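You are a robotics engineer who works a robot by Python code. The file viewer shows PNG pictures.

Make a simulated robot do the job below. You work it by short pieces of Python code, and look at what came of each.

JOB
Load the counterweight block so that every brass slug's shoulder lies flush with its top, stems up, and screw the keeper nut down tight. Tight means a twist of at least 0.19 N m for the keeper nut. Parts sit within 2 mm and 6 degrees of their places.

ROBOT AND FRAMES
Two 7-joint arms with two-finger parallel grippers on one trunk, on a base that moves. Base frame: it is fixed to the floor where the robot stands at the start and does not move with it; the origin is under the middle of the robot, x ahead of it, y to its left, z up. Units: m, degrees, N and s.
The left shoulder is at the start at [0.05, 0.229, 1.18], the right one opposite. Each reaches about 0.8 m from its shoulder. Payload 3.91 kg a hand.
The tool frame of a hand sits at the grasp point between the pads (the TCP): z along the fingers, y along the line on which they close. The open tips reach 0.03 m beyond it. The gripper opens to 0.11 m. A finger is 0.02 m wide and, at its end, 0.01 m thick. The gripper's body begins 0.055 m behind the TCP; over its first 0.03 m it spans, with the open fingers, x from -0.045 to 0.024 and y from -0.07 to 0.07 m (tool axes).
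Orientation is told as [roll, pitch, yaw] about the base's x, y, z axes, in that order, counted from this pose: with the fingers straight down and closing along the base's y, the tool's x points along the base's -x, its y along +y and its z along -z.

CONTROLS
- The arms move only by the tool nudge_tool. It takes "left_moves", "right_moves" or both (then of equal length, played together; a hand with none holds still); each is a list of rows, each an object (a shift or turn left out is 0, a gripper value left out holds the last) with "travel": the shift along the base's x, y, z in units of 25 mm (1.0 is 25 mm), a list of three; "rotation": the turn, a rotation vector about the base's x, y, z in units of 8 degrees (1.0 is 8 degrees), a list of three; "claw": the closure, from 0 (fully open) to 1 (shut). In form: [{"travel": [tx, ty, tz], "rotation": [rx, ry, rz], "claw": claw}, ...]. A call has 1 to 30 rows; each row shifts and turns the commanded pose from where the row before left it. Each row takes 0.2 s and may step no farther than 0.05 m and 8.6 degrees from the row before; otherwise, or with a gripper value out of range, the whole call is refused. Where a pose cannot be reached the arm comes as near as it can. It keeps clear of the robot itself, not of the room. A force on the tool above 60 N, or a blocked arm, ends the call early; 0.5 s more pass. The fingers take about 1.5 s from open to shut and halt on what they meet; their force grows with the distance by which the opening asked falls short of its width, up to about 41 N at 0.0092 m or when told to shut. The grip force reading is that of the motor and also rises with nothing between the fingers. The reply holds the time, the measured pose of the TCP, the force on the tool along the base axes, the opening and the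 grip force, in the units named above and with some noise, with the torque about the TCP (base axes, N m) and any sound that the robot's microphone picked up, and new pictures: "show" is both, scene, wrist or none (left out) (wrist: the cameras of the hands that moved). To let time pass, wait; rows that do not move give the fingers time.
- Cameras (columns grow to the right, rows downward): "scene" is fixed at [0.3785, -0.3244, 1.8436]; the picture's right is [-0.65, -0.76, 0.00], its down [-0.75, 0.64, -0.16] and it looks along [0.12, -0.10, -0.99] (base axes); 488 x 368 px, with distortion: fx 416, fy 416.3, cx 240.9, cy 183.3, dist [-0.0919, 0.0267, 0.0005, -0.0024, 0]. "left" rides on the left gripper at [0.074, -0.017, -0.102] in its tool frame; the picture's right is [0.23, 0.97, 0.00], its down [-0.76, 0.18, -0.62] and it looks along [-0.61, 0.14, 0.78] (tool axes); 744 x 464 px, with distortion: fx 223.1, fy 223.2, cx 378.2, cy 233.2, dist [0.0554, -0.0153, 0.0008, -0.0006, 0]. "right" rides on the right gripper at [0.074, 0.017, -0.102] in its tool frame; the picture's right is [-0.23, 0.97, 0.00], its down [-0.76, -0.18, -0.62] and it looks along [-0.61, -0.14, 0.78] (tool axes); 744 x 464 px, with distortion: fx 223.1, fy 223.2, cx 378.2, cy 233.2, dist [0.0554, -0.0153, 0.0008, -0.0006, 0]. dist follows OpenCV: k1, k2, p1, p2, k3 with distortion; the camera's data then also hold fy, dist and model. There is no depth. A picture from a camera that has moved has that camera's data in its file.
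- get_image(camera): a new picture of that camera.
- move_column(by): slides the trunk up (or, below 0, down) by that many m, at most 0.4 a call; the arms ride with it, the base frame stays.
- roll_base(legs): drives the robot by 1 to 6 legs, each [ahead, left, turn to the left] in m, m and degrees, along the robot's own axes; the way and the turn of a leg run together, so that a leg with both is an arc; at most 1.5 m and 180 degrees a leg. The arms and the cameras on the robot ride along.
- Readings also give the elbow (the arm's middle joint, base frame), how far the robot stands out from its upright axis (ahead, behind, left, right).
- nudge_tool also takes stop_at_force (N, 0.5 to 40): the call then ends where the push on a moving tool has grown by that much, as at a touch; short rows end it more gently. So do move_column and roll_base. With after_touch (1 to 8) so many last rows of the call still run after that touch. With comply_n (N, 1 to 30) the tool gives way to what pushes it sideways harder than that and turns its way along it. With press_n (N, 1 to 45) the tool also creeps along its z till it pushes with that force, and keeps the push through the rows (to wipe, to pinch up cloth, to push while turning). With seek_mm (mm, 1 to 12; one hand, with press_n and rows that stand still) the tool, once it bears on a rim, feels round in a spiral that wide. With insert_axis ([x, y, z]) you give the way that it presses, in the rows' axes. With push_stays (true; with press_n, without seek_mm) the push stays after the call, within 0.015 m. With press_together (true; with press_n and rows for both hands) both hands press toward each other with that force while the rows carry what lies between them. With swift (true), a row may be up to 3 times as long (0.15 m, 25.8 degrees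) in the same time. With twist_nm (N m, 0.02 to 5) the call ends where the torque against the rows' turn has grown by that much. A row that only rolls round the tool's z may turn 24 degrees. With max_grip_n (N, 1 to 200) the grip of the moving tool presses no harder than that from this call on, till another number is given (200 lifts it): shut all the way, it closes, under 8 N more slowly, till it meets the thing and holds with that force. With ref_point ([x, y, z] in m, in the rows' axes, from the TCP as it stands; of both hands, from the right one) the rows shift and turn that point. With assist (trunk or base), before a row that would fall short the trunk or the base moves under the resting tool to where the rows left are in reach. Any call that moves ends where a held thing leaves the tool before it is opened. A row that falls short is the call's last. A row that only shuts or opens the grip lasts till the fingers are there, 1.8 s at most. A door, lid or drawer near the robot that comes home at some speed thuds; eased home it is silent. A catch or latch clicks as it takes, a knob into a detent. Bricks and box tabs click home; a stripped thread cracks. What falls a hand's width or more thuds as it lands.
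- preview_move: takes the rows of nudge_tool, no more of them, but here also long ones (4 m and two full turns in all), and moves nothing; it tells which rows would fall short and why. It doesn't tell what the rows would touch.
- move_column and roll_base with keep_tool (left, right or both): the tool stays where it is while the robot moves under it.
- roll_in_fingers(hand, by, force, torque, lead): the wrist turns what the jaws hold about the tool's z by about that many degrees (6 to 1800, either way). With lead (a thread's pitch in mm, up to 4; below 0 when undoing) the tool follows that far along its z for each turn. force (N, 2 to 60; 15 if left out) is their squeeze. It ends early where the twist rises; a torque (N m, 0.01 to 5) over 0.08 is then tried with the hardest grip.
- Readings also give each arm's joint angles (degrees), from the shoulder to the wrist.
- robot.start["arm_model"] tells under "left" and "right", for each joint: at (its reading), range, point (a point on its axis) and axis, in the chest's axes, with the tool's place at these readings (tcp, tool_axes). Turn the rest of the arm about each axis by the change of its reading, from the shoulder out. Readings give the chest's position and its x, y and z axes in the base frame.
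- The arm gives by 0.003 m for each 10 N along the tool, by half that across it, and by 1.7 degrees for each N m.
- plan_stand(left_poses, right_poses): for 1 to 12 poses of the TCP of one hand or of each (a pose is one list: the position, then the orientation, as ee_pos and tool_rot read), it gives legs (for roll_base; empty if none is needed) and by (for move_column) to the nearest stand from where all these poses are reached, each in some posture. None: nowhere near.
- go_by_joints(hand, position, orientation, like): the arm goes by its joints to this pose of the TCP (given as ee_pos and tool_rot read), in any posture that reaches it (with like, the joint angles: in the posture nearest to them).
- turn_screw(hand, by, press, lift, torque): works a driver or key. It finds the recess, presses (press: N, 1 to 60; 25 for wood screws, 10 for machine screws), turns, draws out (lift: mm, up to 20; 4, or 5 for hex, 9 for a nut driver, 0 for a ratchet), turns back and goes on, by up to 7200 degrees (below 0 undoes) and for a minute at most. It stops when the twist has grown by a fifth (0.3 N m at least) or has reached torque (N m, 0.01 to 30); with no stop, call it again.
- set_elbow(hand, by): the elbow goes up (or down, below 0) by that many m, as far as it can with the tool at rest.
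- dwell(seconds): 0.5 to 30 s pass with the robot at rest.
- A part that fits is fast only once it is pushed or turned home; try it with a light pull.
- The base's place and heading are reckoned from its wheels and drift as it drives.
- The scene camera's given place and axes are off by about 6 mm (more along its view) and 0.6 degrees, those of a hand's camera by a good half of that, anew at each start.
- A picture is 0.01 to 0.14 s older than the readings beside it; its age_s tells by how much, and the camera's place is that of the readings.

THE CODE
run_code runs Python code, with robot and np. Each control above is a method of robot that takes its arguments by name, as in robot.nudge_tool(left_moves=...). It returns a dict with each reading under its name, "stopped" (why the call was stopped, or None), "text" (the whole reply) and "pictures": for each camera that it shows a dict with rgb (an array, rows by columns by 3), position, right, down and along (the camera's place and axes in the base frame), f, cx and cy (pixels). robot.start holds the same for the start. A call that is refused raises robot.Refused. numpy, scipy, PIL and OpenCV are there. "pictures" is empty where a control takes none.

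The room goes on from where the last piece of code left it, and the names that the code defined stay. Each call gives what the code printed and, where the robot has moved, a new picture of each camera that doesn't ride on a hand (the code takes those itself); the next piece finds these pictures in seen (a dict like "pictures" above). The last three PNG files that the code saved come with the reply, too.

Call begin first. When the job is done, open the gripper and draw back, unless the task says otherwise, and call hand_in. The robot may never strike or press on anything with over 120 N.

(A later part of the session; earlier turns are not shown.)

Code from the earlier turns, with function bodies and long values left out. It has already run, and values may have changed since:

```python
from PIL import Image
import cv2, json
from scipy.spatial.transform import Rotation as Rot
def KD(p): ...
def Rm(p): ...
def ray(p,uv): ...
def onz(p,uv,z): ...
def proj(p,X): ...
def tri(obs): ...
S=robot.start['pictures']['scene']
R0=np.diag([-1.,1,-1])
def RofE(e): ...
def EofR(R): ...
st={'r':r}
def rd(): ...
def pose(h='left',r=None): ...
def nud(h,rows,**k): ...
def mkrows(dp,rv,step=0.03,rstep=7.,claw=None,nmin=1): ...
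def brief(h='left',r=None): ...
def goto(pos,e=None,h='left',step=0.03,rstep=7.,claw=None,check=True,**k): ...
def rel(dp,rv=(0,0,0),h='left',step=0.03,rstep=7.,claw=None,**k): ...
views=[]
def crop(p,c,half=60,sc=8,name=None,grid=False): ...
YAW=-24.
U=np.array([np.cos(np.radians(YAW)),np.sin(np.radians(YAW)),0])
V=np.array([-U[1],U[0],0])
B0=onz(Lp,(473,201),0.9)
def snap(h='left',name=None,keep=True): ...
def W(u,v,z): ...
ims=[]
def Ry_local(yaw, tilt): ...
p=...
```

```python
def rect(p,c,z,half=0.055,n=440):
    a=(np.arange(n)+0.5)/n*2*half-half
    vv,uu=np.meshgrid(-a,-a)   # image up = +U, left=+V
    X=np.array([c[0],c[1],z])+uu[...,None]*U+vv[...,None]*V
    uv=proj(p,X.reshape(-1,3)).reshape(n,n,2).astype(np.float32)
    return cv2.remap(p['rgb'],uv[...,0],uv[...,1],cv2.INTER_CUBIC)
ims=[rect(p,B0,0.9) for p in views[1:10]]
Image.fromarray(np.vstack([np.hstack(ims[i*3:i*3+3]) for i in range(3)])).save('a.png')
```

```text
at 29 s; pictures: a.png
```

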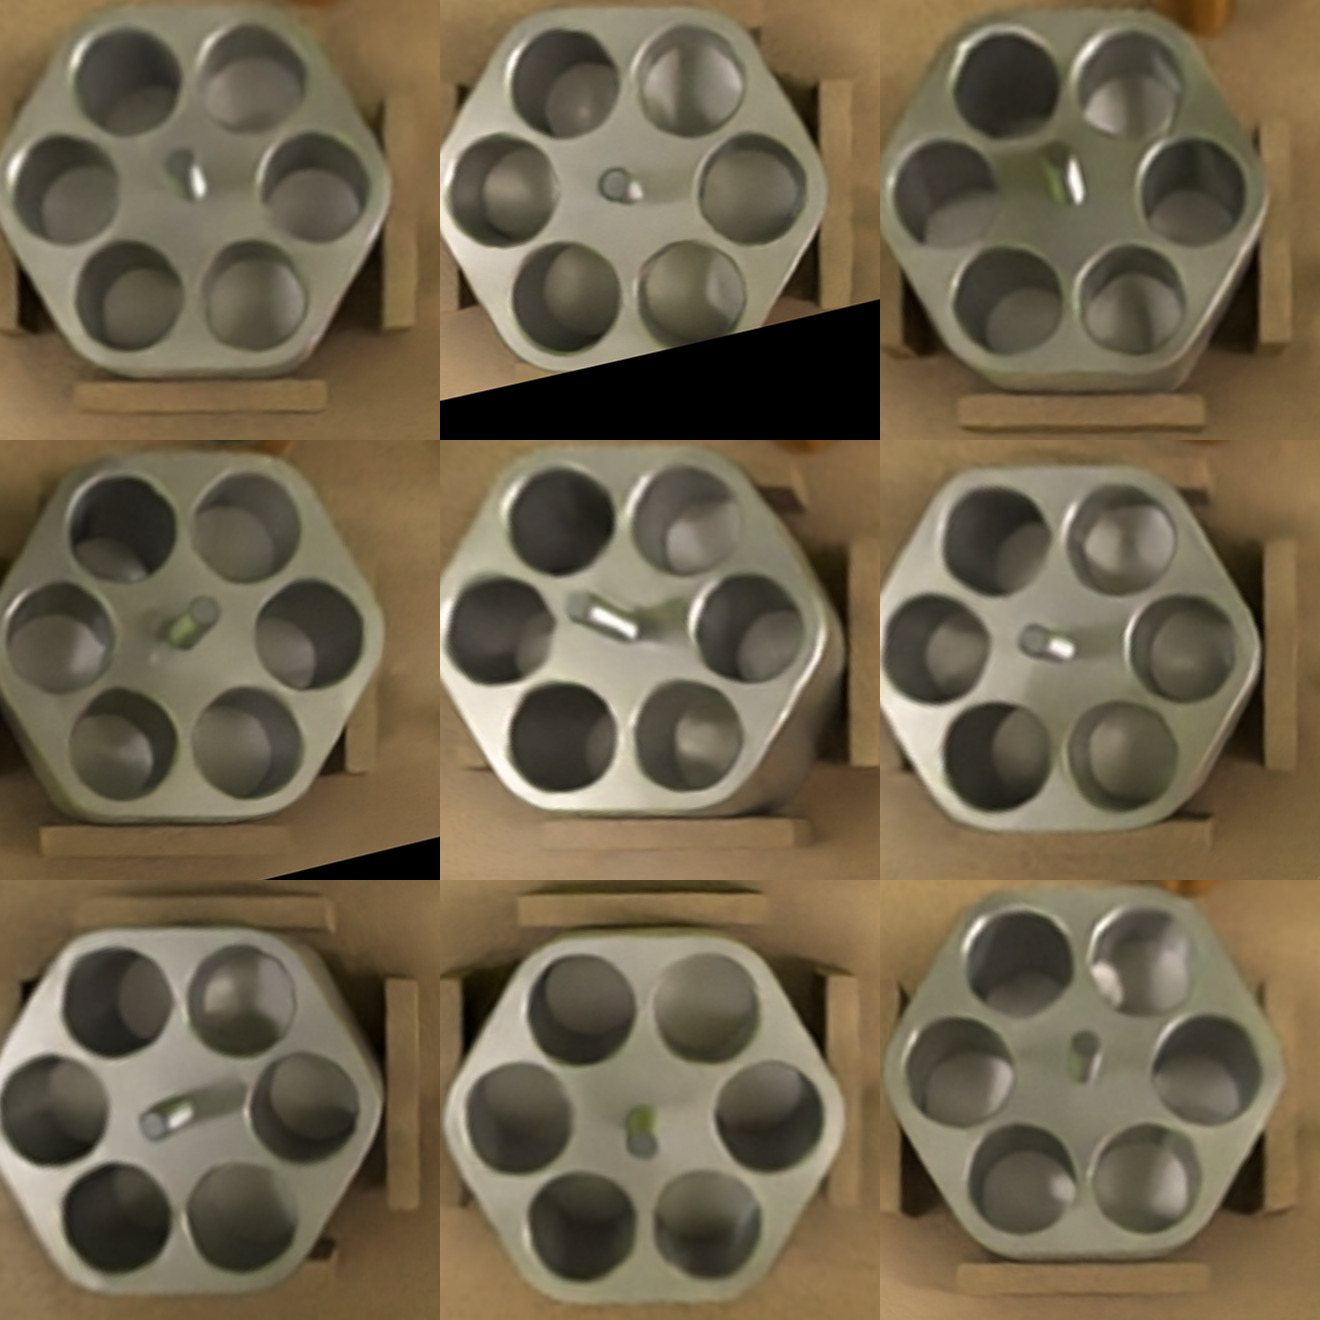

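```python
from scipy.optimize import least_squares
def corr(p,he,dv=None):
    q=dict(p); M=Rm(p)
    Rc=Rot.from_rotvec(he[3:6]).as_matrix()
    q['position']=p['position']+p['Rt']@he[:3]
    M2=Rc@M
    if dv is not None:
        q['position']=q['position']+dv[:3]; M2=Rot.from_rotvec(dv[3:]).as_matrix()@M2
    q['right'],q['down'],q['along']=M2
    return q
obs={}
def add(vi,**k):
    for n,uv in k.items(): obs.setdefault(n,[]).append((vi,np.array(uv,float)))
add(1,s6=(158,36),s5=(242,71),s4=(217,152),s3=(159,204),s2=(343,207),s1=(483,219),nut=(569,207))
add(2,s4=(181,98),s3=(111,171),s2=(346,178),s1=(523,191),nut=(630,175))
add(3,s6=(135,76),s5=(229,107),s4=(202,185),s3=(143,238),s2=(337,237),nut=(572,236))
add(4,s5=(98,26),s4=(93,131),s3=(38,197),s1=(432,214),nut=(533,200))
add(5,s6=(252,55),s5=(328,88),s2=(409,228),s1=(565,241),nut=(658,226))
add(6,s2=(292,150),s1=(393,260))
add(7,s2=(305,60),s1=(298,239))
add(8,s1=(199,86),nut=(120,137),s4=(617,31),s5=(528,146),s6=(594,155))
add(9,s6=(211,176),s5=(266,163),s1=(571,144),nut=(713,47),s2=(394,221))
cen={1:(190,189),2:(188,190),3:(189,191),4:(185,196),5:(185,189),6:(179,208),7:(179,229),8:(204,237),9:(203,191)}
for vi,(a,b) in cen.items():
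    X=np.r_[B0[:2],0.9]+(220-b)*0.00025*U+(220-a)*0.00025*V
    add(vi,B=proj(views[vi],X))
names=list(obs)
x0=np.r_[np.zeros(6),np.concatenate([tri([(views[i],uv) for i,uv in obs[n]])[0] for n in names])]
def res(x):
    out=[x[:3]/0.004*0.5,x[3:6]/0.007*0.5]
    qs={i:corr(views[i],x[:6]) for i in range(1,10)}
    for j,n in enumerate(names):
        for i,uv in obs[n]: out.append(proj(qs[i],x[6+3*j:9+3*j])-uv)
    return np.concatenate(out)
s=least_squares(res,x0,loss='soft_l1',x_scale=0.001)
print(np.sqrt(np.mean(res(x0)**2)),np.sqrt(np.mean(s.fun**2)),s.x[:3],np.degrees(s.x[3:6]))
HE=s.x[:6].copy();P={n:s.x[6+3*j:9+3*j] for j,n in enumerate(names)}
for n in P: print(n,P[n],(P[n]-B0)@U,(P[n]-B0)@V)
```

```text
2.9420854985397917 1.053523018949101 [ 0.0041 -0.0042 -0.0015] [-0.1356 -0.4177  0.2039]
s6 [ 0.425  -0.5747  0.9197] -0.028655961209924672 -0.16712647577393985
s5 [ 0.4507 -0.5369  0.9041] -0.020468014061452686 -0.12215441869962308
s4 [ 0.5041 -0.5948  0.9077] 0.0518142242161326 -0.15339576614636513
s3 [ 0.5408 -0.6762  0.9207] 0.11843109534588324 -0.21280995652121681
s2 [ 0.5804 -0.4911  0.9144] 0.07935694504775484 -0.027553397591517786
s1 [ 0.6217 -0.3368  0.9207] 0.05436604126159275 0.13020571708237474
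nut [ 0.6359 -0.235   0.9019] 0.025919737463142693 0.22899650720696285
B [ 0.523  -0.43    0.9018] 0.00203677176748696 0.0048975995125542255
at 29 s; pictures: none, as the robot has not moved
```

```python
ims=[]
for (u,v,z,yaw,tilt) in [(-0.07,-0.15,0.97,0,28),(0.06,-0.19,0.97,0,28),(0.07,-0.05,0.97,10,28),(0.02,0.17,0.965,0,28)]:
    if not ims: goto(W(u,v,1.01),Ry_local(YAW+yaw,tilt),check=False)
    goto(W(u,v,z),Ry_local(YAW+yaw,tilt),check=False)
    p=snap(); ims.append(p['rgb']); brief()
Image.fromarray(np.vstack([np.hstack(ims[:2]),np.hstack(ims[2:])])).save('a.png')
print(len(views))
```

```text
t 31.6 pos [ 0.3934 -0.5432  0.9713] rot [0.5, -27.9, -24.5] F [-0.9, 0.6, 0.0] T [0.0, 0.02, 0.01] w 0.1102 g 0.0
t 33.6 pos [ 0.4969 -0.6328  0.968 ] rot [-0.1, -28.0, -24.1] F [-0.1, -0.3, -0.4] T [0.0, -0.02, -0.01] w 0.1102 g 0.2
t 35.6 pos [ 0.5635 -0.5072  0.9697] rot [-0.4, -28.0, -13.9] F [-0.5, -0.1, -0.7] T [0.0, 0.0, 0.01] w 0.1102 g 0.0
t 38.1 pos [ 0.6069 -0.2857  0.9665] rot [0.1, -27.8, -23.8] F [0.0, 0.2, -0.2] T [-0.04, -0.03, 0.0] w 0.1102 g 0.0
14
at 38 s; pictures: scene, a.png
```

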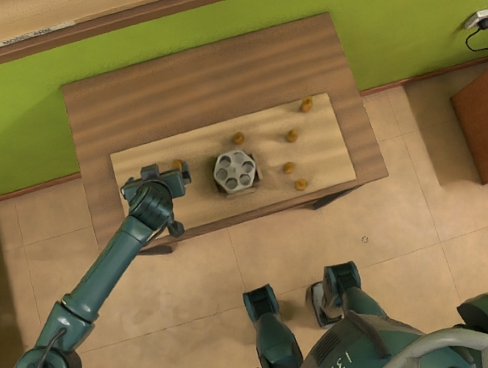

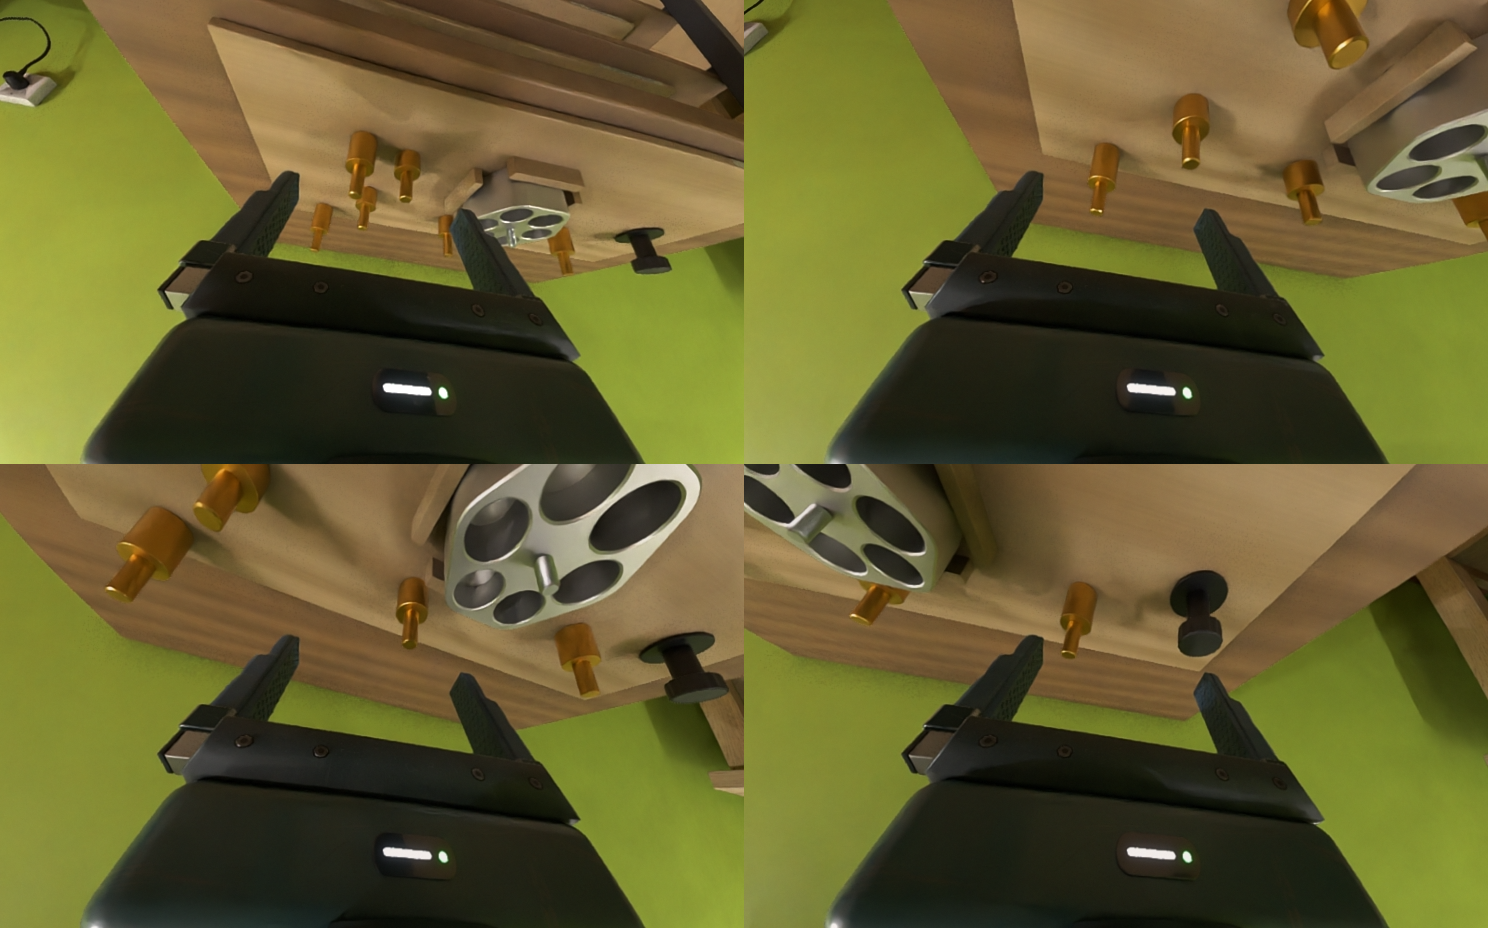

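```python
a=Image.fromarray(S['rgb']).crop((260,85,370,215)).resize((660,780),Image.BICUBIC)
b=Image.fromarray(seen['scene']['rgb']).crop((260,85,370,215)).resize((660,780),Image.BICUBIC)
Image.fromarray(np.hstack([a,b])).save('a.png')
print(st['r']['text'])
for i in (10,11,12,13):
    q=corr(views[i],HE); print(i,proj(q,P['s6']),proj(q,np.r_[P['s6'][:2],0.85]))
```

```text
clock: 38.1
left_ee_pos: [0.6069, -0.2857, 0.9665]
left_tool_rot: [0.1, -27.8, -23.8]
left_wrist_force: [0.0, 0.2, -0.2]
left_mean force: [-0.28, -0.12, 0.02]
left_ft_torque: [-0.04, -0.03, 0.0]
left_grip_width: 0.1102
left_grasp_force: 0.0
left_joint angles: [97.3, 60.4, -106.6, 108.8, -113.0, 62.0, -124.2]
left_elbow: [0.4157, 0.0217, 1.1923]
right_ee_pos: [0.1299, -0.8029, 1.1449]
right_tool_rot: [0.0, 0.0, -23.9]
right_wrist_force: [0.0, -0.5, 0.4]
right_mean force: [-0.17, 0.44, -0.05]
right_ft_torque: [0.0, 0.01, -0.01]
right_grip_width: 0.1101
right_grasp_force: 0.0
right_joint angles: [17.7, 101.2, 9.6, 122.7, -65.2, 106.5, -144.5]
right_elbow: [-0.1546, -0.8458, 1.2408]
trunk travel left (down, up): [-0.396, 0.107]
robot x, y, heading: [0.0174, -0.3403, -23.8]
stands out: [0.543, 0.295, 0.557, 0.601]
chest position: [0.0174, -0.3361, 1.1768]
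chest axes: [[0.9145, -0.4046, 0.0], [0.4046, 0.9145, 0.0001], [0.0, -0.0001, 1.0]]
10 [356.118  194.4041] [366.1752 133.2271]
11 [523.9445   1.7094] [500.6292 -78.187 ]
12 [1693.408  2455.6275] [345.7367 140.8503]
13 [23424.272   9311.3836] [2865.6833 1755.9584]
at 38 s; pictures: a.png
```

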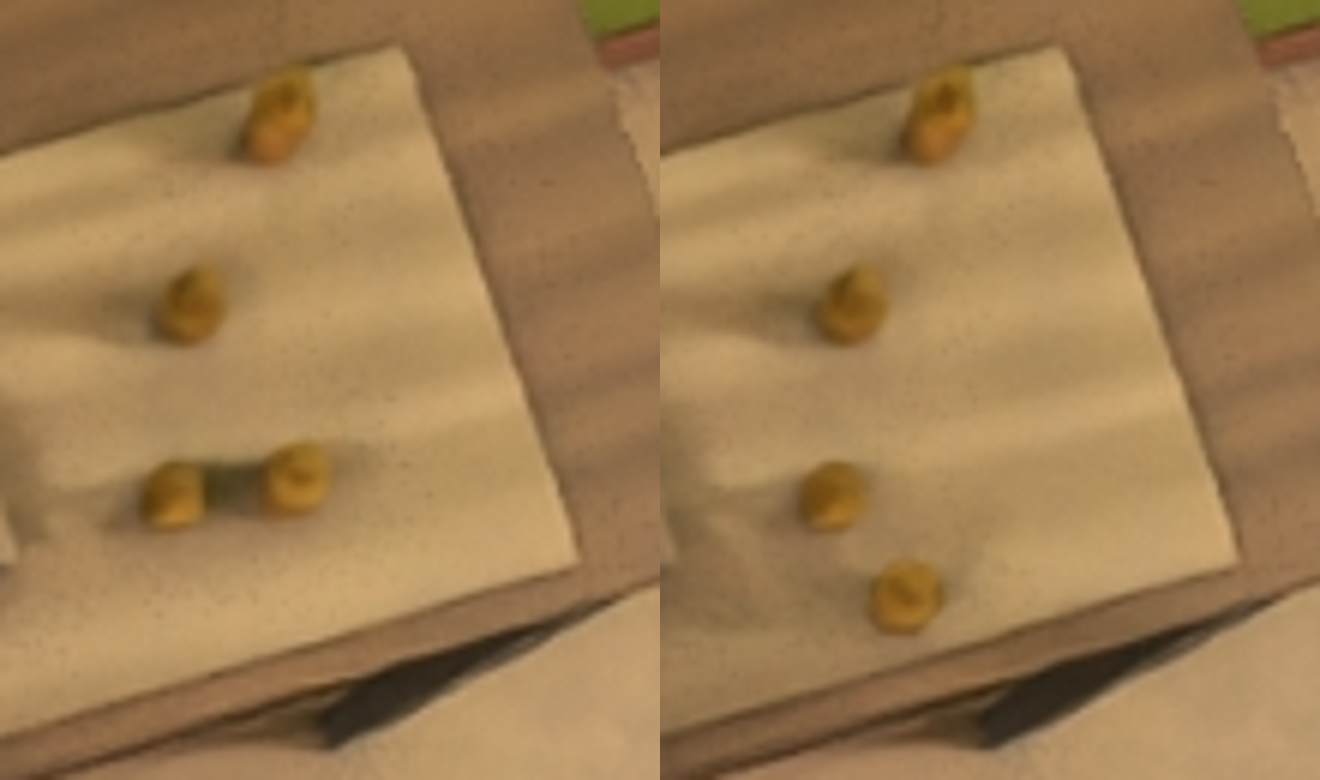

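```python
def virt(q,c,half=0.045,n=300):
    # virtual pinhole looking at c, world up = image up
    o=q['position']; a=c-o; d=np.linalg.norm(a); a=a/d
    r_=np.cross(a,[0,0,1.]); r_/=np.linalg.norm(r_); dn=np.cross(a,r_)
    g=((np.arange(n)+0.5)/n*2-1)*half
    xx,yy=np.meshgrid(g,g)
    X=c+xx[...,None]*r_+yy[...,None]*dn
    uv=proj(q,X.reshape(-1,3)).reshape(n,n,2).astype(np.float32)
    im=cv2.remap(q['rgb'],uv[...,0],uv[...,1],cv2.INTER_CUBIC)
    def f(Y):
        Y=np.atleast_2d(Y)-o; s=d/(Y@a)
        return np.c_[((Y@r_)*s/half+1)/2*n-0.5,((Y@dn)*s/half+1)/2*n-0.5]
    return im,f
def circ(c,r,n=48):
    t=np.arange(n)/n*2*np.pi
    return np.array(c)+r*np.c_[np.cos(t),np.sin(t),0*t]
def vis(q,X,m=5):
    Xc=(np.array(X)-q['position'])@Rm(q).T
    if Xc[2]<0.03 or np.hypot(Xc[0],Xc[1])/Xc[2]>1.75: return False
    u=proj(q,X); return m<u[0]<744-m and m<u[1]<464-m
sel={'s1':[13,12,9],'s2':[12,11,7],'s3':[11,12,4],'s4':[11,4,10],'s5':[10,4,3],'s6':[10,3,8]}
rowsim=[]
for k in range(3):
    row=[]
    for n in sel:
        q=corr(views[sel[n][k]],HE); im,f=virt(q,np.r_[P[n][:2],0.885],0.045,250); im=im.copy()
        for z in np.arange(0.85,0.93,0.01):
            u=f(np.r_[P[n][:2],z])[0]; cv2.circle(im,(int(round(u[0])),int(round(u[1]))),1,(0,0,255),-1)
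        cv2.putText(im,n,(5,15),0,0.5,(255,255,255))
        row.append(im)
    rowsim.append(np.hstack(row))
Image.fromarray(np.vstack(rowsim)).save('a.png')
```

```text
at 38 s; pictures: a.png
```

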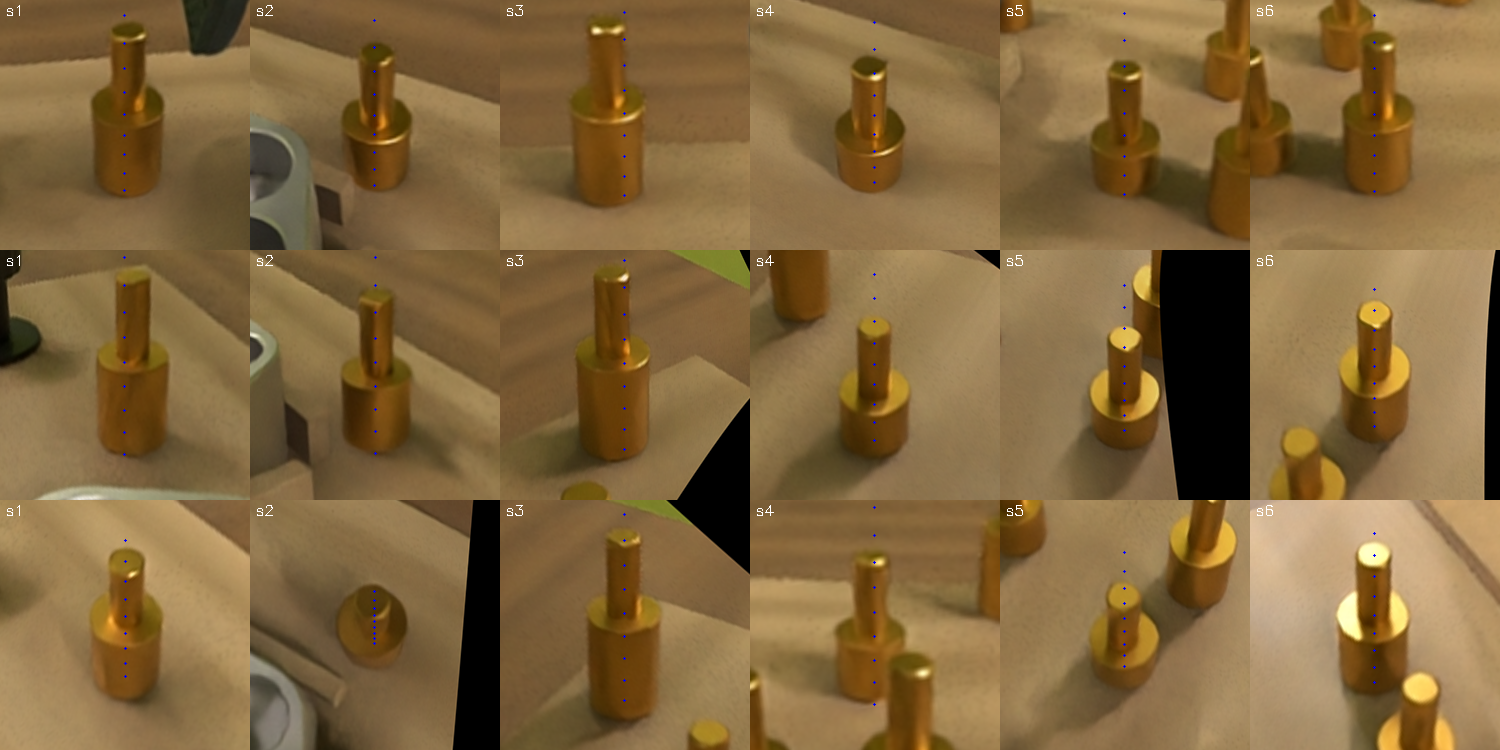

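```python
from scipy.ndimage import map_coordinates, gaussian_filter
from scipy.sparse import lil_matrix
# gripper mask
gm=np.zeros((464,744),np.uint8)
cv2.fillPoly(gm,[np.array([(70,464),(150,340),(180,315),(152,285),(190,240),(250,186),(288,166),(304,172),(302,210),(275,255),(465,283),(445,225),(462,203),(480,212),(545,300),(590,350),(670,464)])],1)
def okpx(uv):
    x=uv[:,0];y=uv[:,1]; ok=(x>4)&(x<739)&(y>4)&(y<459)
    ok&=gm[np.clip(y.astype(int),0,463),np.clip(x.astype(int),0,743)]==0
    return ok
def feat(p,kind):
    key='ft_'+kind
    if key not in p:
        im=p['rgb'].astype(float)
        if kind=='lum': p[key]=[gaussian_filter(im.mean(2),0.5)]
        if kind=='rgb': p[key]=[gaussian_filter(im[...,k],0.5) for k in range(3)]
        if kind=='blue': p[key]=[gaussian_filter(im[...,2]-0.45*im[...,0],0.5)]
    return p[key]
def search(p,uv,nrm,w,kind,sign=0):
    s=np.arange(-w-0.5,w+0.51,0.25)
    pts=uv[:,None,:]+s[None,:,None]*nrm[:,None,:]
    tg=np.c_[-nrm[:,1],nrm[:,0]]
    G=0
    for ch in feat(p,kind):
        v=sum(map_coordinates(ch,[(pts[...,1]+k*tg[:,None,1]),(pts[...,0]+k*tg[:,None,0])],order=3,mode='nearest') for k in(0,))
        g=(v[:,4:]-v[:,:-4])
        G=G+(g**2 if sign==0 else np.maximum(sign*g,0)**2)
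    G=np.sqrt(G); ss=s[2:-2]; k=G.argmax(1); ok=(k>0)&(k<len(ss)-1); k=np.clip(k,1,len(ss)-2); i=np.arange(len(k))
    a,b,c=G[i,k-1],G[i,k],G[i,k+1]; d=0.5*(a-c)/np.minimum(a-2*b+c,-1e-9)
    off=ss[k]+np.clip(d,-1,1)*0.25
    return uv+off[:,None]*nrm,b,ok
def slugpts(o,c,L,z0,Rb,Rs,Ls):
    # returns points, outward second point for normal
    th0=np.arctan2(o[1]-c[1],o[0]-c[0]); D=np.hypot(o[1]-c[1],o[0]-c[0])
    def cp(r,z,t): return np.c_[c[0]+r*np.cos(th0+t),c[1]+r*np.sin(th0+t),np.full(len(t),1.)*z]
    e=1e-2; X=[];T=[];lab=[]
    def arc(r,z,t,l): X.append(cp(r,z,t));T.append(cp(r,z,t+e));lab.extend([l]*len(t))
    arc(Rb,z0,np.radians(np.linspace(-65,65,9)),'base')
    arc(Rb,z0+L,np.radians(np.r_[np.linspace(100,140,4),np.linspace(-140,-100,4)]),'shf')
    arc(Rs,z0+L+Ls,np.radians(np.linspace(115,245,7)),'topf')
    for r,za,zb in((Rb,z0+0.003,z0+L-0.002),(Rs,z0+L+Ls*0.6,z0+L+Ls-0.003)):
        a=np.arccos(min(r/D,0.99)); zz=np.linspace(za,zb,5)
        X.append(cp(r,zz,np.full(5,a)));T.append(cp(r,zz+1e-4,np.full(5,a)))
        X.append(cp(r,zz,np.full(5,-a)));T.append(cp(r,zz-1e-4,np.full(5,-a))); lab.extend(['side']*10)
    return np.vstack(X),np.vstack(T),np.array(lab)
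def borec(b,k): 
    a=b[4]+k*np.pi/3; return np.array([b[0]+b[3]*np.cos(a),b[1]+b[3]*np.sin(a),b[2]])
def borepts(b):
    X=[];T=[];t=np.arange(20)/20*2*np.pi
    for k in range(6):
        c=borec(b,k);X.append(c+b[5]*np.c_[np.cos(t),np.sin(t),0*t]);T.append(c+b[5]*np.c_[np.cos(t+.01),np.sin(t+.01),0*t])
    return np.vstack(X),np.vstack(T)
SN=['s1','s2','s3','s4','s5','s6']
L0=dict(s1=0.034,s2=0.026,s3=0.038,s4=0.021,s5=0.018,s6=0.030)
VI=list(range(1,14))
def unpack(x):
    return x[:6],x[6:12],x[12:15],x[15:39].reshape(6,4),x[39:].reshape(-1,6)
x=np.r_[HE,[P['B'][0],P['B'][1],P['B'][2],0.031,np.radians(YAW+30),0.013],[0.858,0.0122,0.006],np.concatenate([[P[n][0],P[n][1],L0[n],0.03] for n in SN]),np.zeros(6*len(VI))]
def model(x,vi,obj,q=None):
    he,b,sh,sl,dv=unpack(x)
    q=q or corr(views[vi],he,dv[VI.index(vi)])
    if obj=='B': X,T=borepts(b)
    else:
        s_=sl[SN.index(obj)]; X,T,_=slugpts(q['position'],s_[:2],s_[2],sh[0],sh[1],sh[2],s_[3])
    return q,X,T
def match(x,w):
    M=[]
    for vi in VI:
        for obj in ['B']+SN:
            if obj=='s6' and vi>10: continue
            q,X,T=model(x,vi,obj)
            if not vis(q,X.mean(0),-30): continue
            if obj!='B':
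                d=X.mean(0)-q['position']
                if np.linalg.norm(d)>0.36 or np.hypot(d[0],d[1])/-d[2]<0.35: continue
            uv=proj(q,X); t=proj(q,T)-uv; t/=np.linalg.norm(t,axis=1)[:,None]; nr=np.c_[t[:,1],-t[:,0]]
            if obj=='B': m,g,ok=search(views[vi],uv,nr,min(w,2.5),'lum'); ok&=g>8
            else:
                # outward normal: brass->wood increases blue
                cen=uv.mean(0); sg=np.sign(np.median(((uv-cen)*nr).sum(1)[:9])); 
                lab=slugpts(q['position'],[0,0],.02,0,.01,.005,.03)[2]
                nr2=nr*sg; nr2[lab!='base']*=1
                m,g,ok=search(views[vi],uv,nr,w,'rgb'); ok&=g>10
            ok&=okpx(uv)
            if ok.sum()>5: M.append((vi,obj,np.where(ok)[0],m[ok],nr[ok]))
    return M
def resE(x,M):
    he,b,sh,sl,dv=unpack(x)
    out=[he[:3]/0.004*0.5,he[3:]/0.007*0.5,(dv[:,:3]/0.0004).ravel(),(dv[:,3:]/0.0015).ravel()]
    qs={vi:corr(views[vi],he,dv[j]) for j,vi in enumerate(VI)}
    for vi,obj,idx,m,nr in M:
        q,X,T=model(x,vi,obj,qs[vi]); r_=((proj(q,X[idx])-m)*nr).sum(1)
        out.append(np.sign(r_)*np.sqrt(np.log1p((r_/0.5)**2))*0.6)
    return np.concatenate(out)
import time
for w in (4,3,2,1.5):
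    t0=time.time();M=match(x,w)
    s=least_squares(resE,x,args=(M,),x_scale=0.001,max_nfev=8); x=s.x
    he,b,sh,sl,dv=unpack(x)
    print(w,len(s.fun),np.sqrt(np.mean(s.fun**2)),time.time()-t0,'\n',he,b,sh,'\n',sl[:,2],sl[:,3])
print(sl); print(dv*1000)
```

```text
4 2920 0.5378658337711197 64.03975772857666 
 [ 0.005  -0.004  -0.0036  0.001  -0.0078  0.0047] [ 0.5225 -0.4296  0.9049  0.031   0.1182  0.0136] [0.86   0.0127 0.0058] 
 [0.0354 0.027  0.038  0.0233 0.0196 0.0312] [0.0293 0.0286 0.0169 0.0291 0.0288 0.0291]
3 3297 0.47328038865602323 87.19540667533875 
 [ 0.0052 -0.0039 -0.0043  0.0021 -0.007   0.0045] [ 0.5225 -0.4296  0.9058  0.031   0.1192  0.0136] [0.8606 0.0127 0.0058] 
 [0.0355 0.0273 0.0394 0.0236 0.0196 0.0316] [0.0295 0.0287 0.0181 0.0292 0.0292 0.029 ]
2 3275 0.4377589585455836 77.84615564346313 
 [ 0.0053 -0.0039 -0.0043  0.0023 -0.0068  0.0046] [ 0.5225 -0.4296  0.9058  0.031   0.1192  0.0136] [0.8606 0.0127 0.0058] 
 [0.0355 0.0273 0.0394 0.0234 0.0195 0.0315] [0.0295 0.029  0.0196 0.0294 0.0292 0.029 ]
1.5 3232 0.41247737052294503 46.853047370910645 
 [ 0.0053 -0.0039 -0.0044  0.0023 -0.0068  0.0045] [ 0.5225 -0.4296  0.9058  0.031   0.119   0.0136] [0.8607 0.0128 0.0058] 
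 [0.0355 0.0273 0.0395 0.0234 0.0195 0.0315] [0.0295 0.0291 0.0205 0.0294 0.0292 0.029 ]
[[ 0.6208 -0.3378  0.0355  0.0295]
 [ 0.581  -0.4904  0.0273  0.0291]
 [ 0.54   -0.6694  0.0395  0.0205]
 [ 0.5042 -0.5926  0.0234  0.0294]
 [ 0.4513 -0.5361  0.0195  0.0292]
 [ 0.4251 -0.5753  0.0315  0.029 ]]
[[-0.3277  0.5206  0.3551 -1.2136 -1.0289 -0.3557]
 [-0.2255  0.3839  0.1306 -0.9144 -1.3567 -0.3517]
 [ 0.0098  0.1845  1.0987  0.7433  0.5418  0.6983]
 [ 0.1598 -0.7529  0.3253  0.6848  1.7738 -0.1   ]
 [ 0.008  -0.1982 -0.1708 -0.2581  0.1024  0.626 ]
 [ 0.1163  0.3612  0.2255  1.3815 -0.9205  0.3321]
 [-0.0621  0.0149 -0.2709 -0.4231  0.0047 -0.0986]
 [-0.0486  0.2095 -0.3445  0.3368  0.587   0.3849]
 [ 0.3498 -0.0715 -0.2356  0.8521 -0.9188 -1.1403]
 [ 0.0142  0.1154 -0.4017 -0.2291  0.2835 -0.1005]
 [ 0.546  -0.478  -0.3311  0.1796  1.3488  1.0619]
 [-0.6879  0.0665 -0.0666 -0.7927 -0.6975 -0.7021]
 [ 0.149  -0.3566 -0.3138 -0.3218  0.2036 -0.2031]]
at 38 s; pictures: none, as the robot has not moved
```

```python
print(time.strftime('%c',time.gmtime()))
HE=he.copy(); BB=b.copy(); Z0=sh[0]; SL={n:sl[i].copy() for i,n in enumerate(SN)}
Q={vi:corr(views[vi],he,dv[j]) for j,vi in enumerate(VI)}
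ds=np.arange(0.012,0.046,0.0005); t=np.arange(72)/72*2*np.pi
import matplotlib; matplotlib.use('Agg')
import matplotlib.pyplot as plt
fig,ax=plt.subplots(2,3,figsize=(14,8))
for k in range(6):
    c=borec(BB,k); tot=np.zeros(len(ds)); per=[]
    for vi in range(1,10):
        q=Q[vi]; ch=feat(views[vi],'lum')[0]; sc=[]
        for d in ds:
            e=np.c_[np.cos(t),np.sin(t),0*t]; X=c+BB[5]*e-[0,0,d]
            dd=q['position']-X; top=X+dd*(d/dd[:,2])[:,None]
            ok=np.linalg.norm((top-c)[:,:2],axis=1)<BB[5]-0.002
            if ok.sum()<6: sc.append(0);continue
            a=proj(q,X[ok]+0.0007*e[ok]);b_=proj(q,X[ok]-0.0007*e[ok]);o2=okpx(a)
            g=map_coordinates(ch,[b_[:,1],b_[:,0]],order=1)-map_coordinates(ch,[a[:,1],a[:,0]],order=1)
            sc.append(np.mean(np.abs(g[o2])) if o2.sum()>5 else 0)
        sc=np.array(sc);tot+=sc;per.append(ds[sc.argmax()]*1000); ax.flat[k].plot(ds*1000,sc)
    ax.flat[k].plot(ds*1000,tot/9,'k',lw=3)
    print(k,c,'u,v',round((c-BB[:3])@U,3),round((c-BB[:3])@V,3),'depth',ds[tot.argmax()]*1000,per)
fig.savefig('a.png')
```

```text
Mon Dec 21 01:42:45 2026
Traceback (most recent call last):
  File "code16", line 6, in <module>
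    import matplotlib; matplotlib.use('Agg')
    ^^^^^^^^^^^^^^^^^
ModuleNotFoundError: No module named 'matplotlib'
at 38 s; pictures: none, as the robot has not moved
```

```python
DEP=[]
for k in range(6):
    c=borec(BB,k); tot=np.zeros(len(ds)); per=[]
    for vi in range(1,10):
        q=Q[vi]; ch=feat(views[vi],'lum')[0]; sc=[]
        for d in ds:
            e=np.c_[np.cos(t),np.sin(t),0*t]; X=c+BB[5]*e-[0,0,d]
            dd=q['position']-X; top=X+dd*(d/dd[:,2])[:,None]
            ok=np.linalg.norm((top-c)[:,:2],axis=1)<BB[5]-0.002
            if ok.sum()<6: sc.append(0);continue
            a=proj(q,X[ok]+0.0007*e[ok]);b_=proj(q,X[ok]-0.0007*e[ok]);o2=okpx(a)
            g=map_coordinates(ch,[b_[:,1],b_[:,0]],order=1)-map_coordinates(ch,[a[:,1],a[:,0]],order=1)
            sc.append(np.mean(np.abs(g[o2])) if o2.sum()>5 else 0)
        sc=np.array(sc);tot+=sc;per.append(round(ds[sc.argmax()]*1000,1))
    DEP.append(ds[tot.argmax()])
    print(k,c,'u,v',round((c-BB[:3])@U,3),round((c-BB[:3])@V,3),'depth',round(ds[tot.argmax()]*1000,1),np.array(per))
def rpx(X,q,c,z,half,n):
    Y=onz(q,proj(q,X),z)-np.r_[c[:2],z]
    return np.c_[(half-Y@V)/(2*half)*n-0.5,(half-Y@U)/(2*half)*n-0.5]
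ims=[]
for vi in (1,3,4,5,7,8):
    q=Q[vi]; im=rect(q,BB,BB[2],0.05,500).copy()
    for k in range(6):
        c=borec(BB,k)
        for u in rpx(circ(c,BB[5],24),q,BB,BB[2],0.05,500): cv2.circle(im,(int(round(u[0])),int(round(u[1]))),1,(0,255,0),-1)
        cc=rpx(c[None],q,BB,BB[2],0.05,500)[0]
        for u in rpx(circ(c-[0,0,DEP[k]],BB[5],30),q,BB,BB[2],0.05,500):
            if np.linalg.norm(u-cc)<66: cv2.circle(im,(int(round(u[0])),int(round(u[1]))),1,(255,0,0),-1)
        cv2.putText(im,str(k),(int(cc[0]),int(cc[1])),0,0.5,(255,255,0))
    ims.append(im)
Image.fromarray(np.vstack([np.hstack(ims[:3]),np.hstack(ims[3:])])).save('a.png')
```

```text
0 [ 0.5532 -0.4259  0.9058] u,v 0.027 0.016 depth 38.0 [41.  39.5 45.5 41.5 38.  39.  39.5 40.5 41.5]
1 [ 0.5347 -0.4011  0.9058] u,v -0.0 0.031 depth 28.0 [27.  28.5 30.  26.5 28.  28.  28.  45.  29. ]
2 [ 0.5039 -0.4048  0.9058] u,v -0.027 0.015 depth 36.0 [35.  37.  35.  35.5 36.  36.  35.5 38.5 36. ]
3 [ 0.4917 -0.4333  0.9058] u,v -0.027 -0.016 depth 24.5 [22.5 28.5 22.5 24.5 24.5 24.5 25.5 16.5 23.5]
4 [ 0.5103 -0.4581  0.9058] u,v 0.0 -0.031 depth 31.5 [31.  31.  31.5 31.5 31.5 33.5 31.  35.5 31.5]
5 [ 0.541  -0.4544  0.9058] u,v 0.027 -0.015 depth 19.5 [19.  19.  19.5 20.  20.  19.5 19.  22.  18. ]
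at 38 s; pictures: a.png
```

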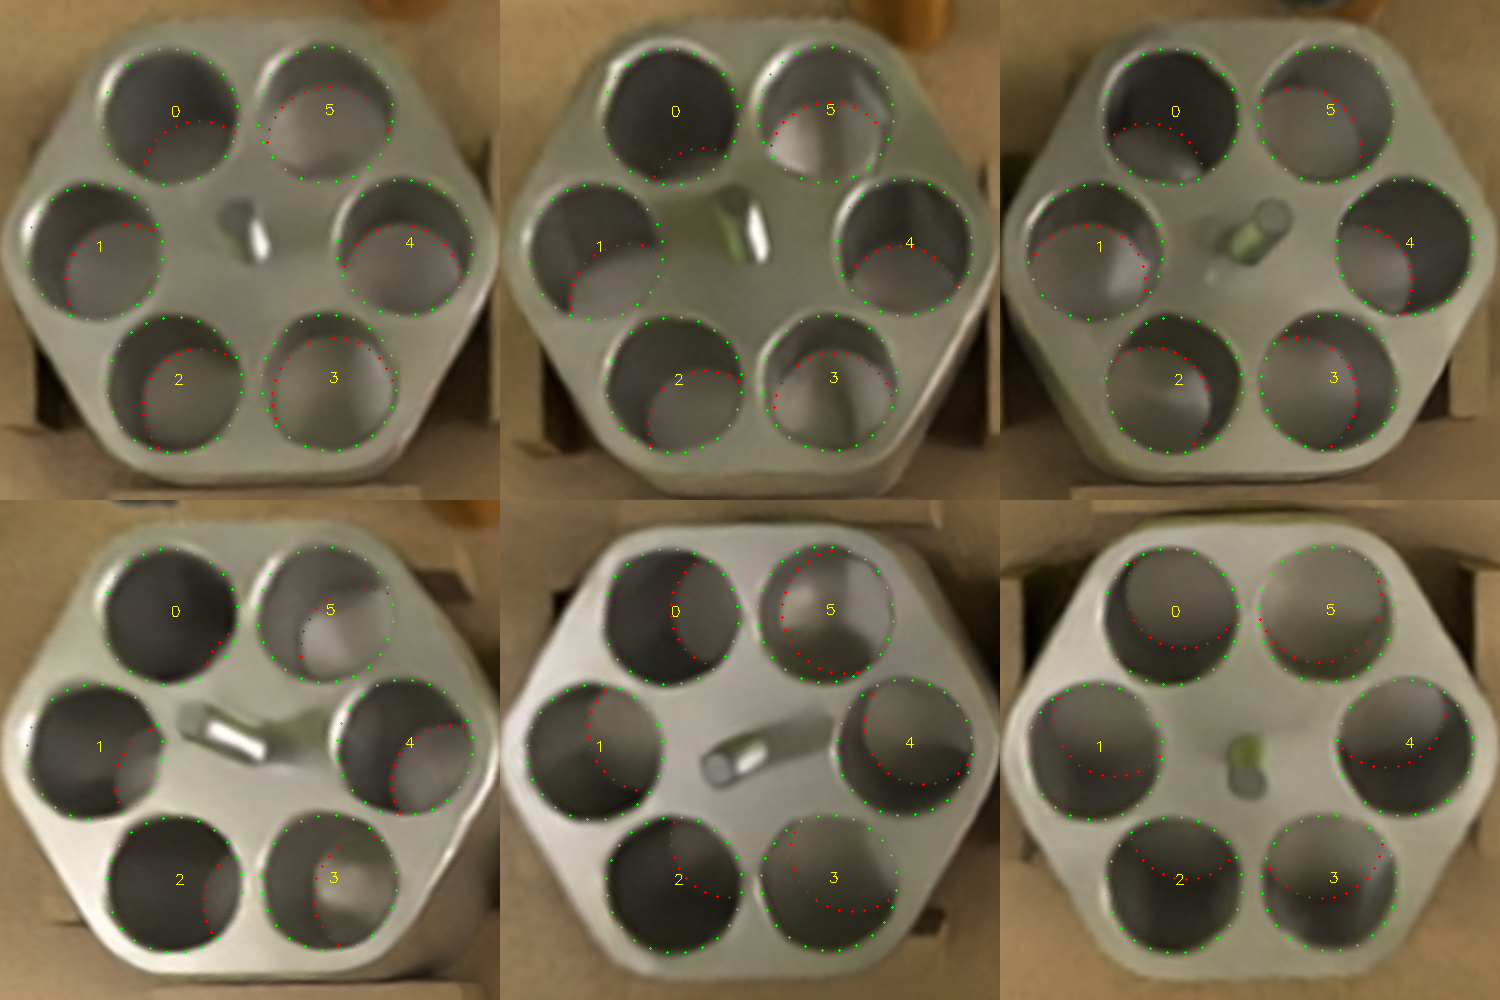

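```python
LEN=dict(s5=0.020,s4=0.024,s2=0.028,s6=0.032,s1=0.036,s3=0.040)
BORE=dict(s5=5,s4=3,s2=1,s6=4,s1=2,s3=0)
RB,RS,LS=0.01275,0.0058,0.0292
def settle(pos,e,h='left',tol=0.0003,n=4):
    for i in range(n):
        st['r']=robot.dwell(seconds=0.5)
        p,R=pose(h); dp=np.array(pos)-p; rv=np.degrees(Rot.from_matrix(RofE(e)@R.T).as_rotvec())
        if np.linalg.norm(dp)<tol*1.5 and np.linalg.norm(rv)<0.25: break
        nud(h,mkrows(dp,rv,nmin=2))
    return st['r']
def fitslug(qs,c,L,ws=(4,2.5,1.5),free=False,z0=None):
    z0=Z0 if z0 is None else z0
    x=np.r_[c[:2],z0]
    for w in ws:
        M=[]
        for q in qs:
            X,T,lab=slugpts(q['position'],x[:2],L-0.0005,x[2],RB,RS,LS)
            uv=proj(q,X); t=proj(q,T)-uv; t/=np.linalg.norm(t,axis=1)[:,None]; nr=np.c_[t[:,1],-t[:,0]]
            m,g,ok=search(q,uv,nr,w,'rgb'); ok&=(g>10)&(uv[:,1]>3)&(uv[:,1]<262)
            M.append((q,ok,m,nr))
        def f(y):
            o=[[(y[2]-z0)/(0.003 if free else 0.0001)*0.4]]
            for q,ok,m,nr in M:
                X,_,_=slugpts(q['position'],y[:2],L-0.0005,y[2],RB,RS,LS); o.append(((proj(q,X)-m)*nr).sum(1)[ok])
            return np.concatenate(o)
        s=least_squares(f,x,loss='cauchy',f_scale=0.5,x_scale=0.001); x=s.x
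    return x,np.median(np.abs(s.fun)),len(s.fun)
def showslug(q,x,L,n=400,half=0.05):
    im,f=virt(q,np.r_[x[:2],x[2]+0.03],half,n); im=im.copy()
    X,_,_=slugpts(q['position'],x[:2],L-0.0005,x[2],RB,RS,LS)
    for u in f(X): cv2.circle(im,(int(round(u[0])),int(round(u[1]))),1,(0,0,255),-1)
    return im
def look(name=None): return corr(snap(name=name),HE)
def claw(w): return float(np.clip(1-w/0.11,0,1))
def yawfor(k): return [96.8,-23.2,36.8][k%3]
n='s5'; yaw=yawfor(BORE[n]); e=[0,0,yaw]
rel([0,0,0.05]); goto(np.r_[SL[n][:2],1.01],e,check=False,claw=claw(0.04)); 
goto(np.r_[SL[n][:2],0.975],e,check=False); settle(np.r_[SL[n][:2],0.975],e); brief()
q=look('a.png'); xs,m,c_=fitslug([q],SL[n],LEN[n]); print(xs,xs[:2]-SL[n][:2],m,c_)
Image.fromarray(showslug(q,xs,LEN[n],600)).save('b.png')
```

```text
t 46.5 pos [ 0.4514 -0.5356  0.9758] rot [-0.3, -0.1, 37.0] F [0.2, 0.3, 0.2] T [-0.01, -0.02, -0.05] w 0.04 g 0.1
[ 0.4502 -0.5368  0.8607] [-0.0011 -0.0008] 0.5319857661465343 38
at 47 s; pictures: scene, a.png, b.png
```

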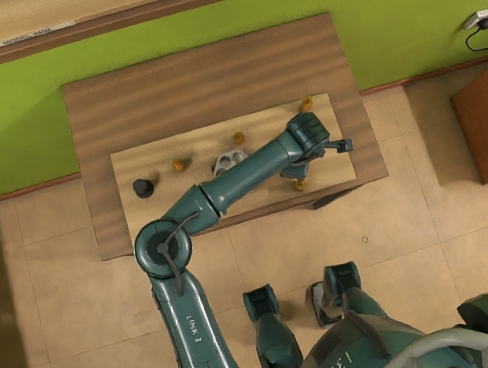

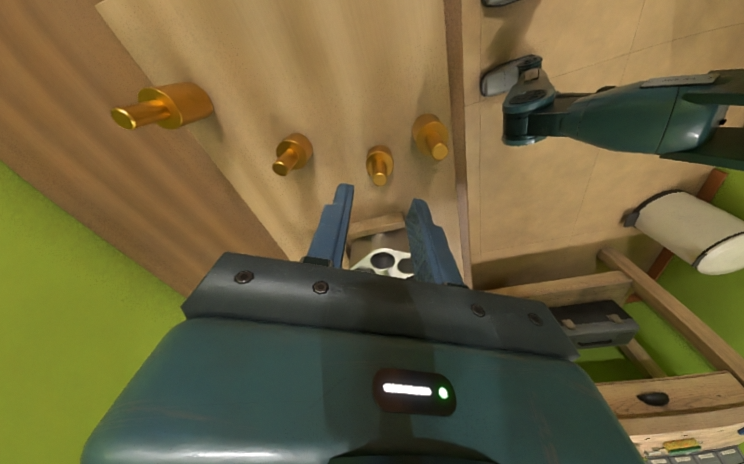

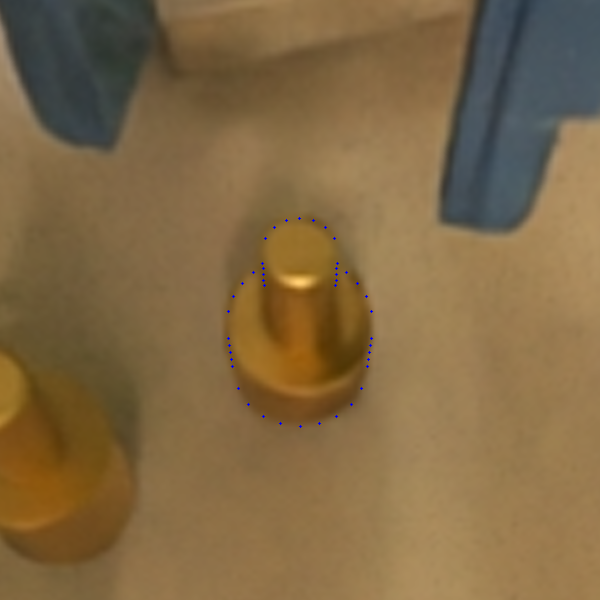

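```python
c=(xs[:2]+SL[n][:2])/2
goto(np.r_[c,0.945],e,check=False); settle(np.r_[c,0.945],e)
goto(np.r_[c,0.917],e,stop_at_force=6,check=False); settle(np.r_[c,0.917],e); brief()
qs=[look() for _ in range(3)]
for q in qs:
    xs,m,c_=fitslug([q],c,LEN[n]); print(xs,'rel tool',q['Rt'].T@(xs-q['tcp']),m,c_, q['tcp'],EofR(q['Rt']),q['Rt'].T@(q['position']-q['tcp']))
im=Image.fromarray(q['rgb']).crop((280,130,480,290)).resize((1200,960),Image.BICUBIC); im=np.array(im)
for sy in(-1,1):
    for sx in(-1,1):
        u=proj(q,q['tcp']+q['Rt']@np.array([0.01*sx,0.02*sy,0.03])); u=(u+0.5-[280,130])*6
        cv2.circle(im,(int(u[0]),int(u[1])),3,(255,0,0),-1)
Image.fromarray(im).save('a.png')
Image.fromarray(showslug(q,xs,LEN[n],600)).save('b.png')
```

```text
t 58.3 pos [ 0.4511 -0.5373  0.917 ] rot [-0.2, -0.2, 37.0] F [-0.2, 0.4, 0.1] T [-0.01, 0.0, 0.01] w 0.04 g 0.1
[ 0.4513 -0.5365  0.8607] rel tool [-0.0005  0.0006  0.0564] 0.2117872824010019 41 [ 0.451  -0.5372  0.9171] [-0.2 -0.2 37. ] [ 0.0788 -0.021  -0.1043]
[ 0.4514 -0.5364  0.8607] rel tool [-0.0006  0.0006  0.0563] 0.18680638595681362 40 [ 0.451  -0.5372  0.917 ] [-0.2 -0.2 37. ] [ 0.0787 -0.021  -0.1043]
[ 0.4512 -0.5366  0.8607] rel tool [-0.0003  0.0006  0.0563] 0.29230243180328086 41 [ 0.451  -0.5372  0.917 ] [-0.2 -0.2 37. ] [ 0.0788 -0.021  -0.1043]
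at 60 s; pictures: scene, a.png, b.png
```

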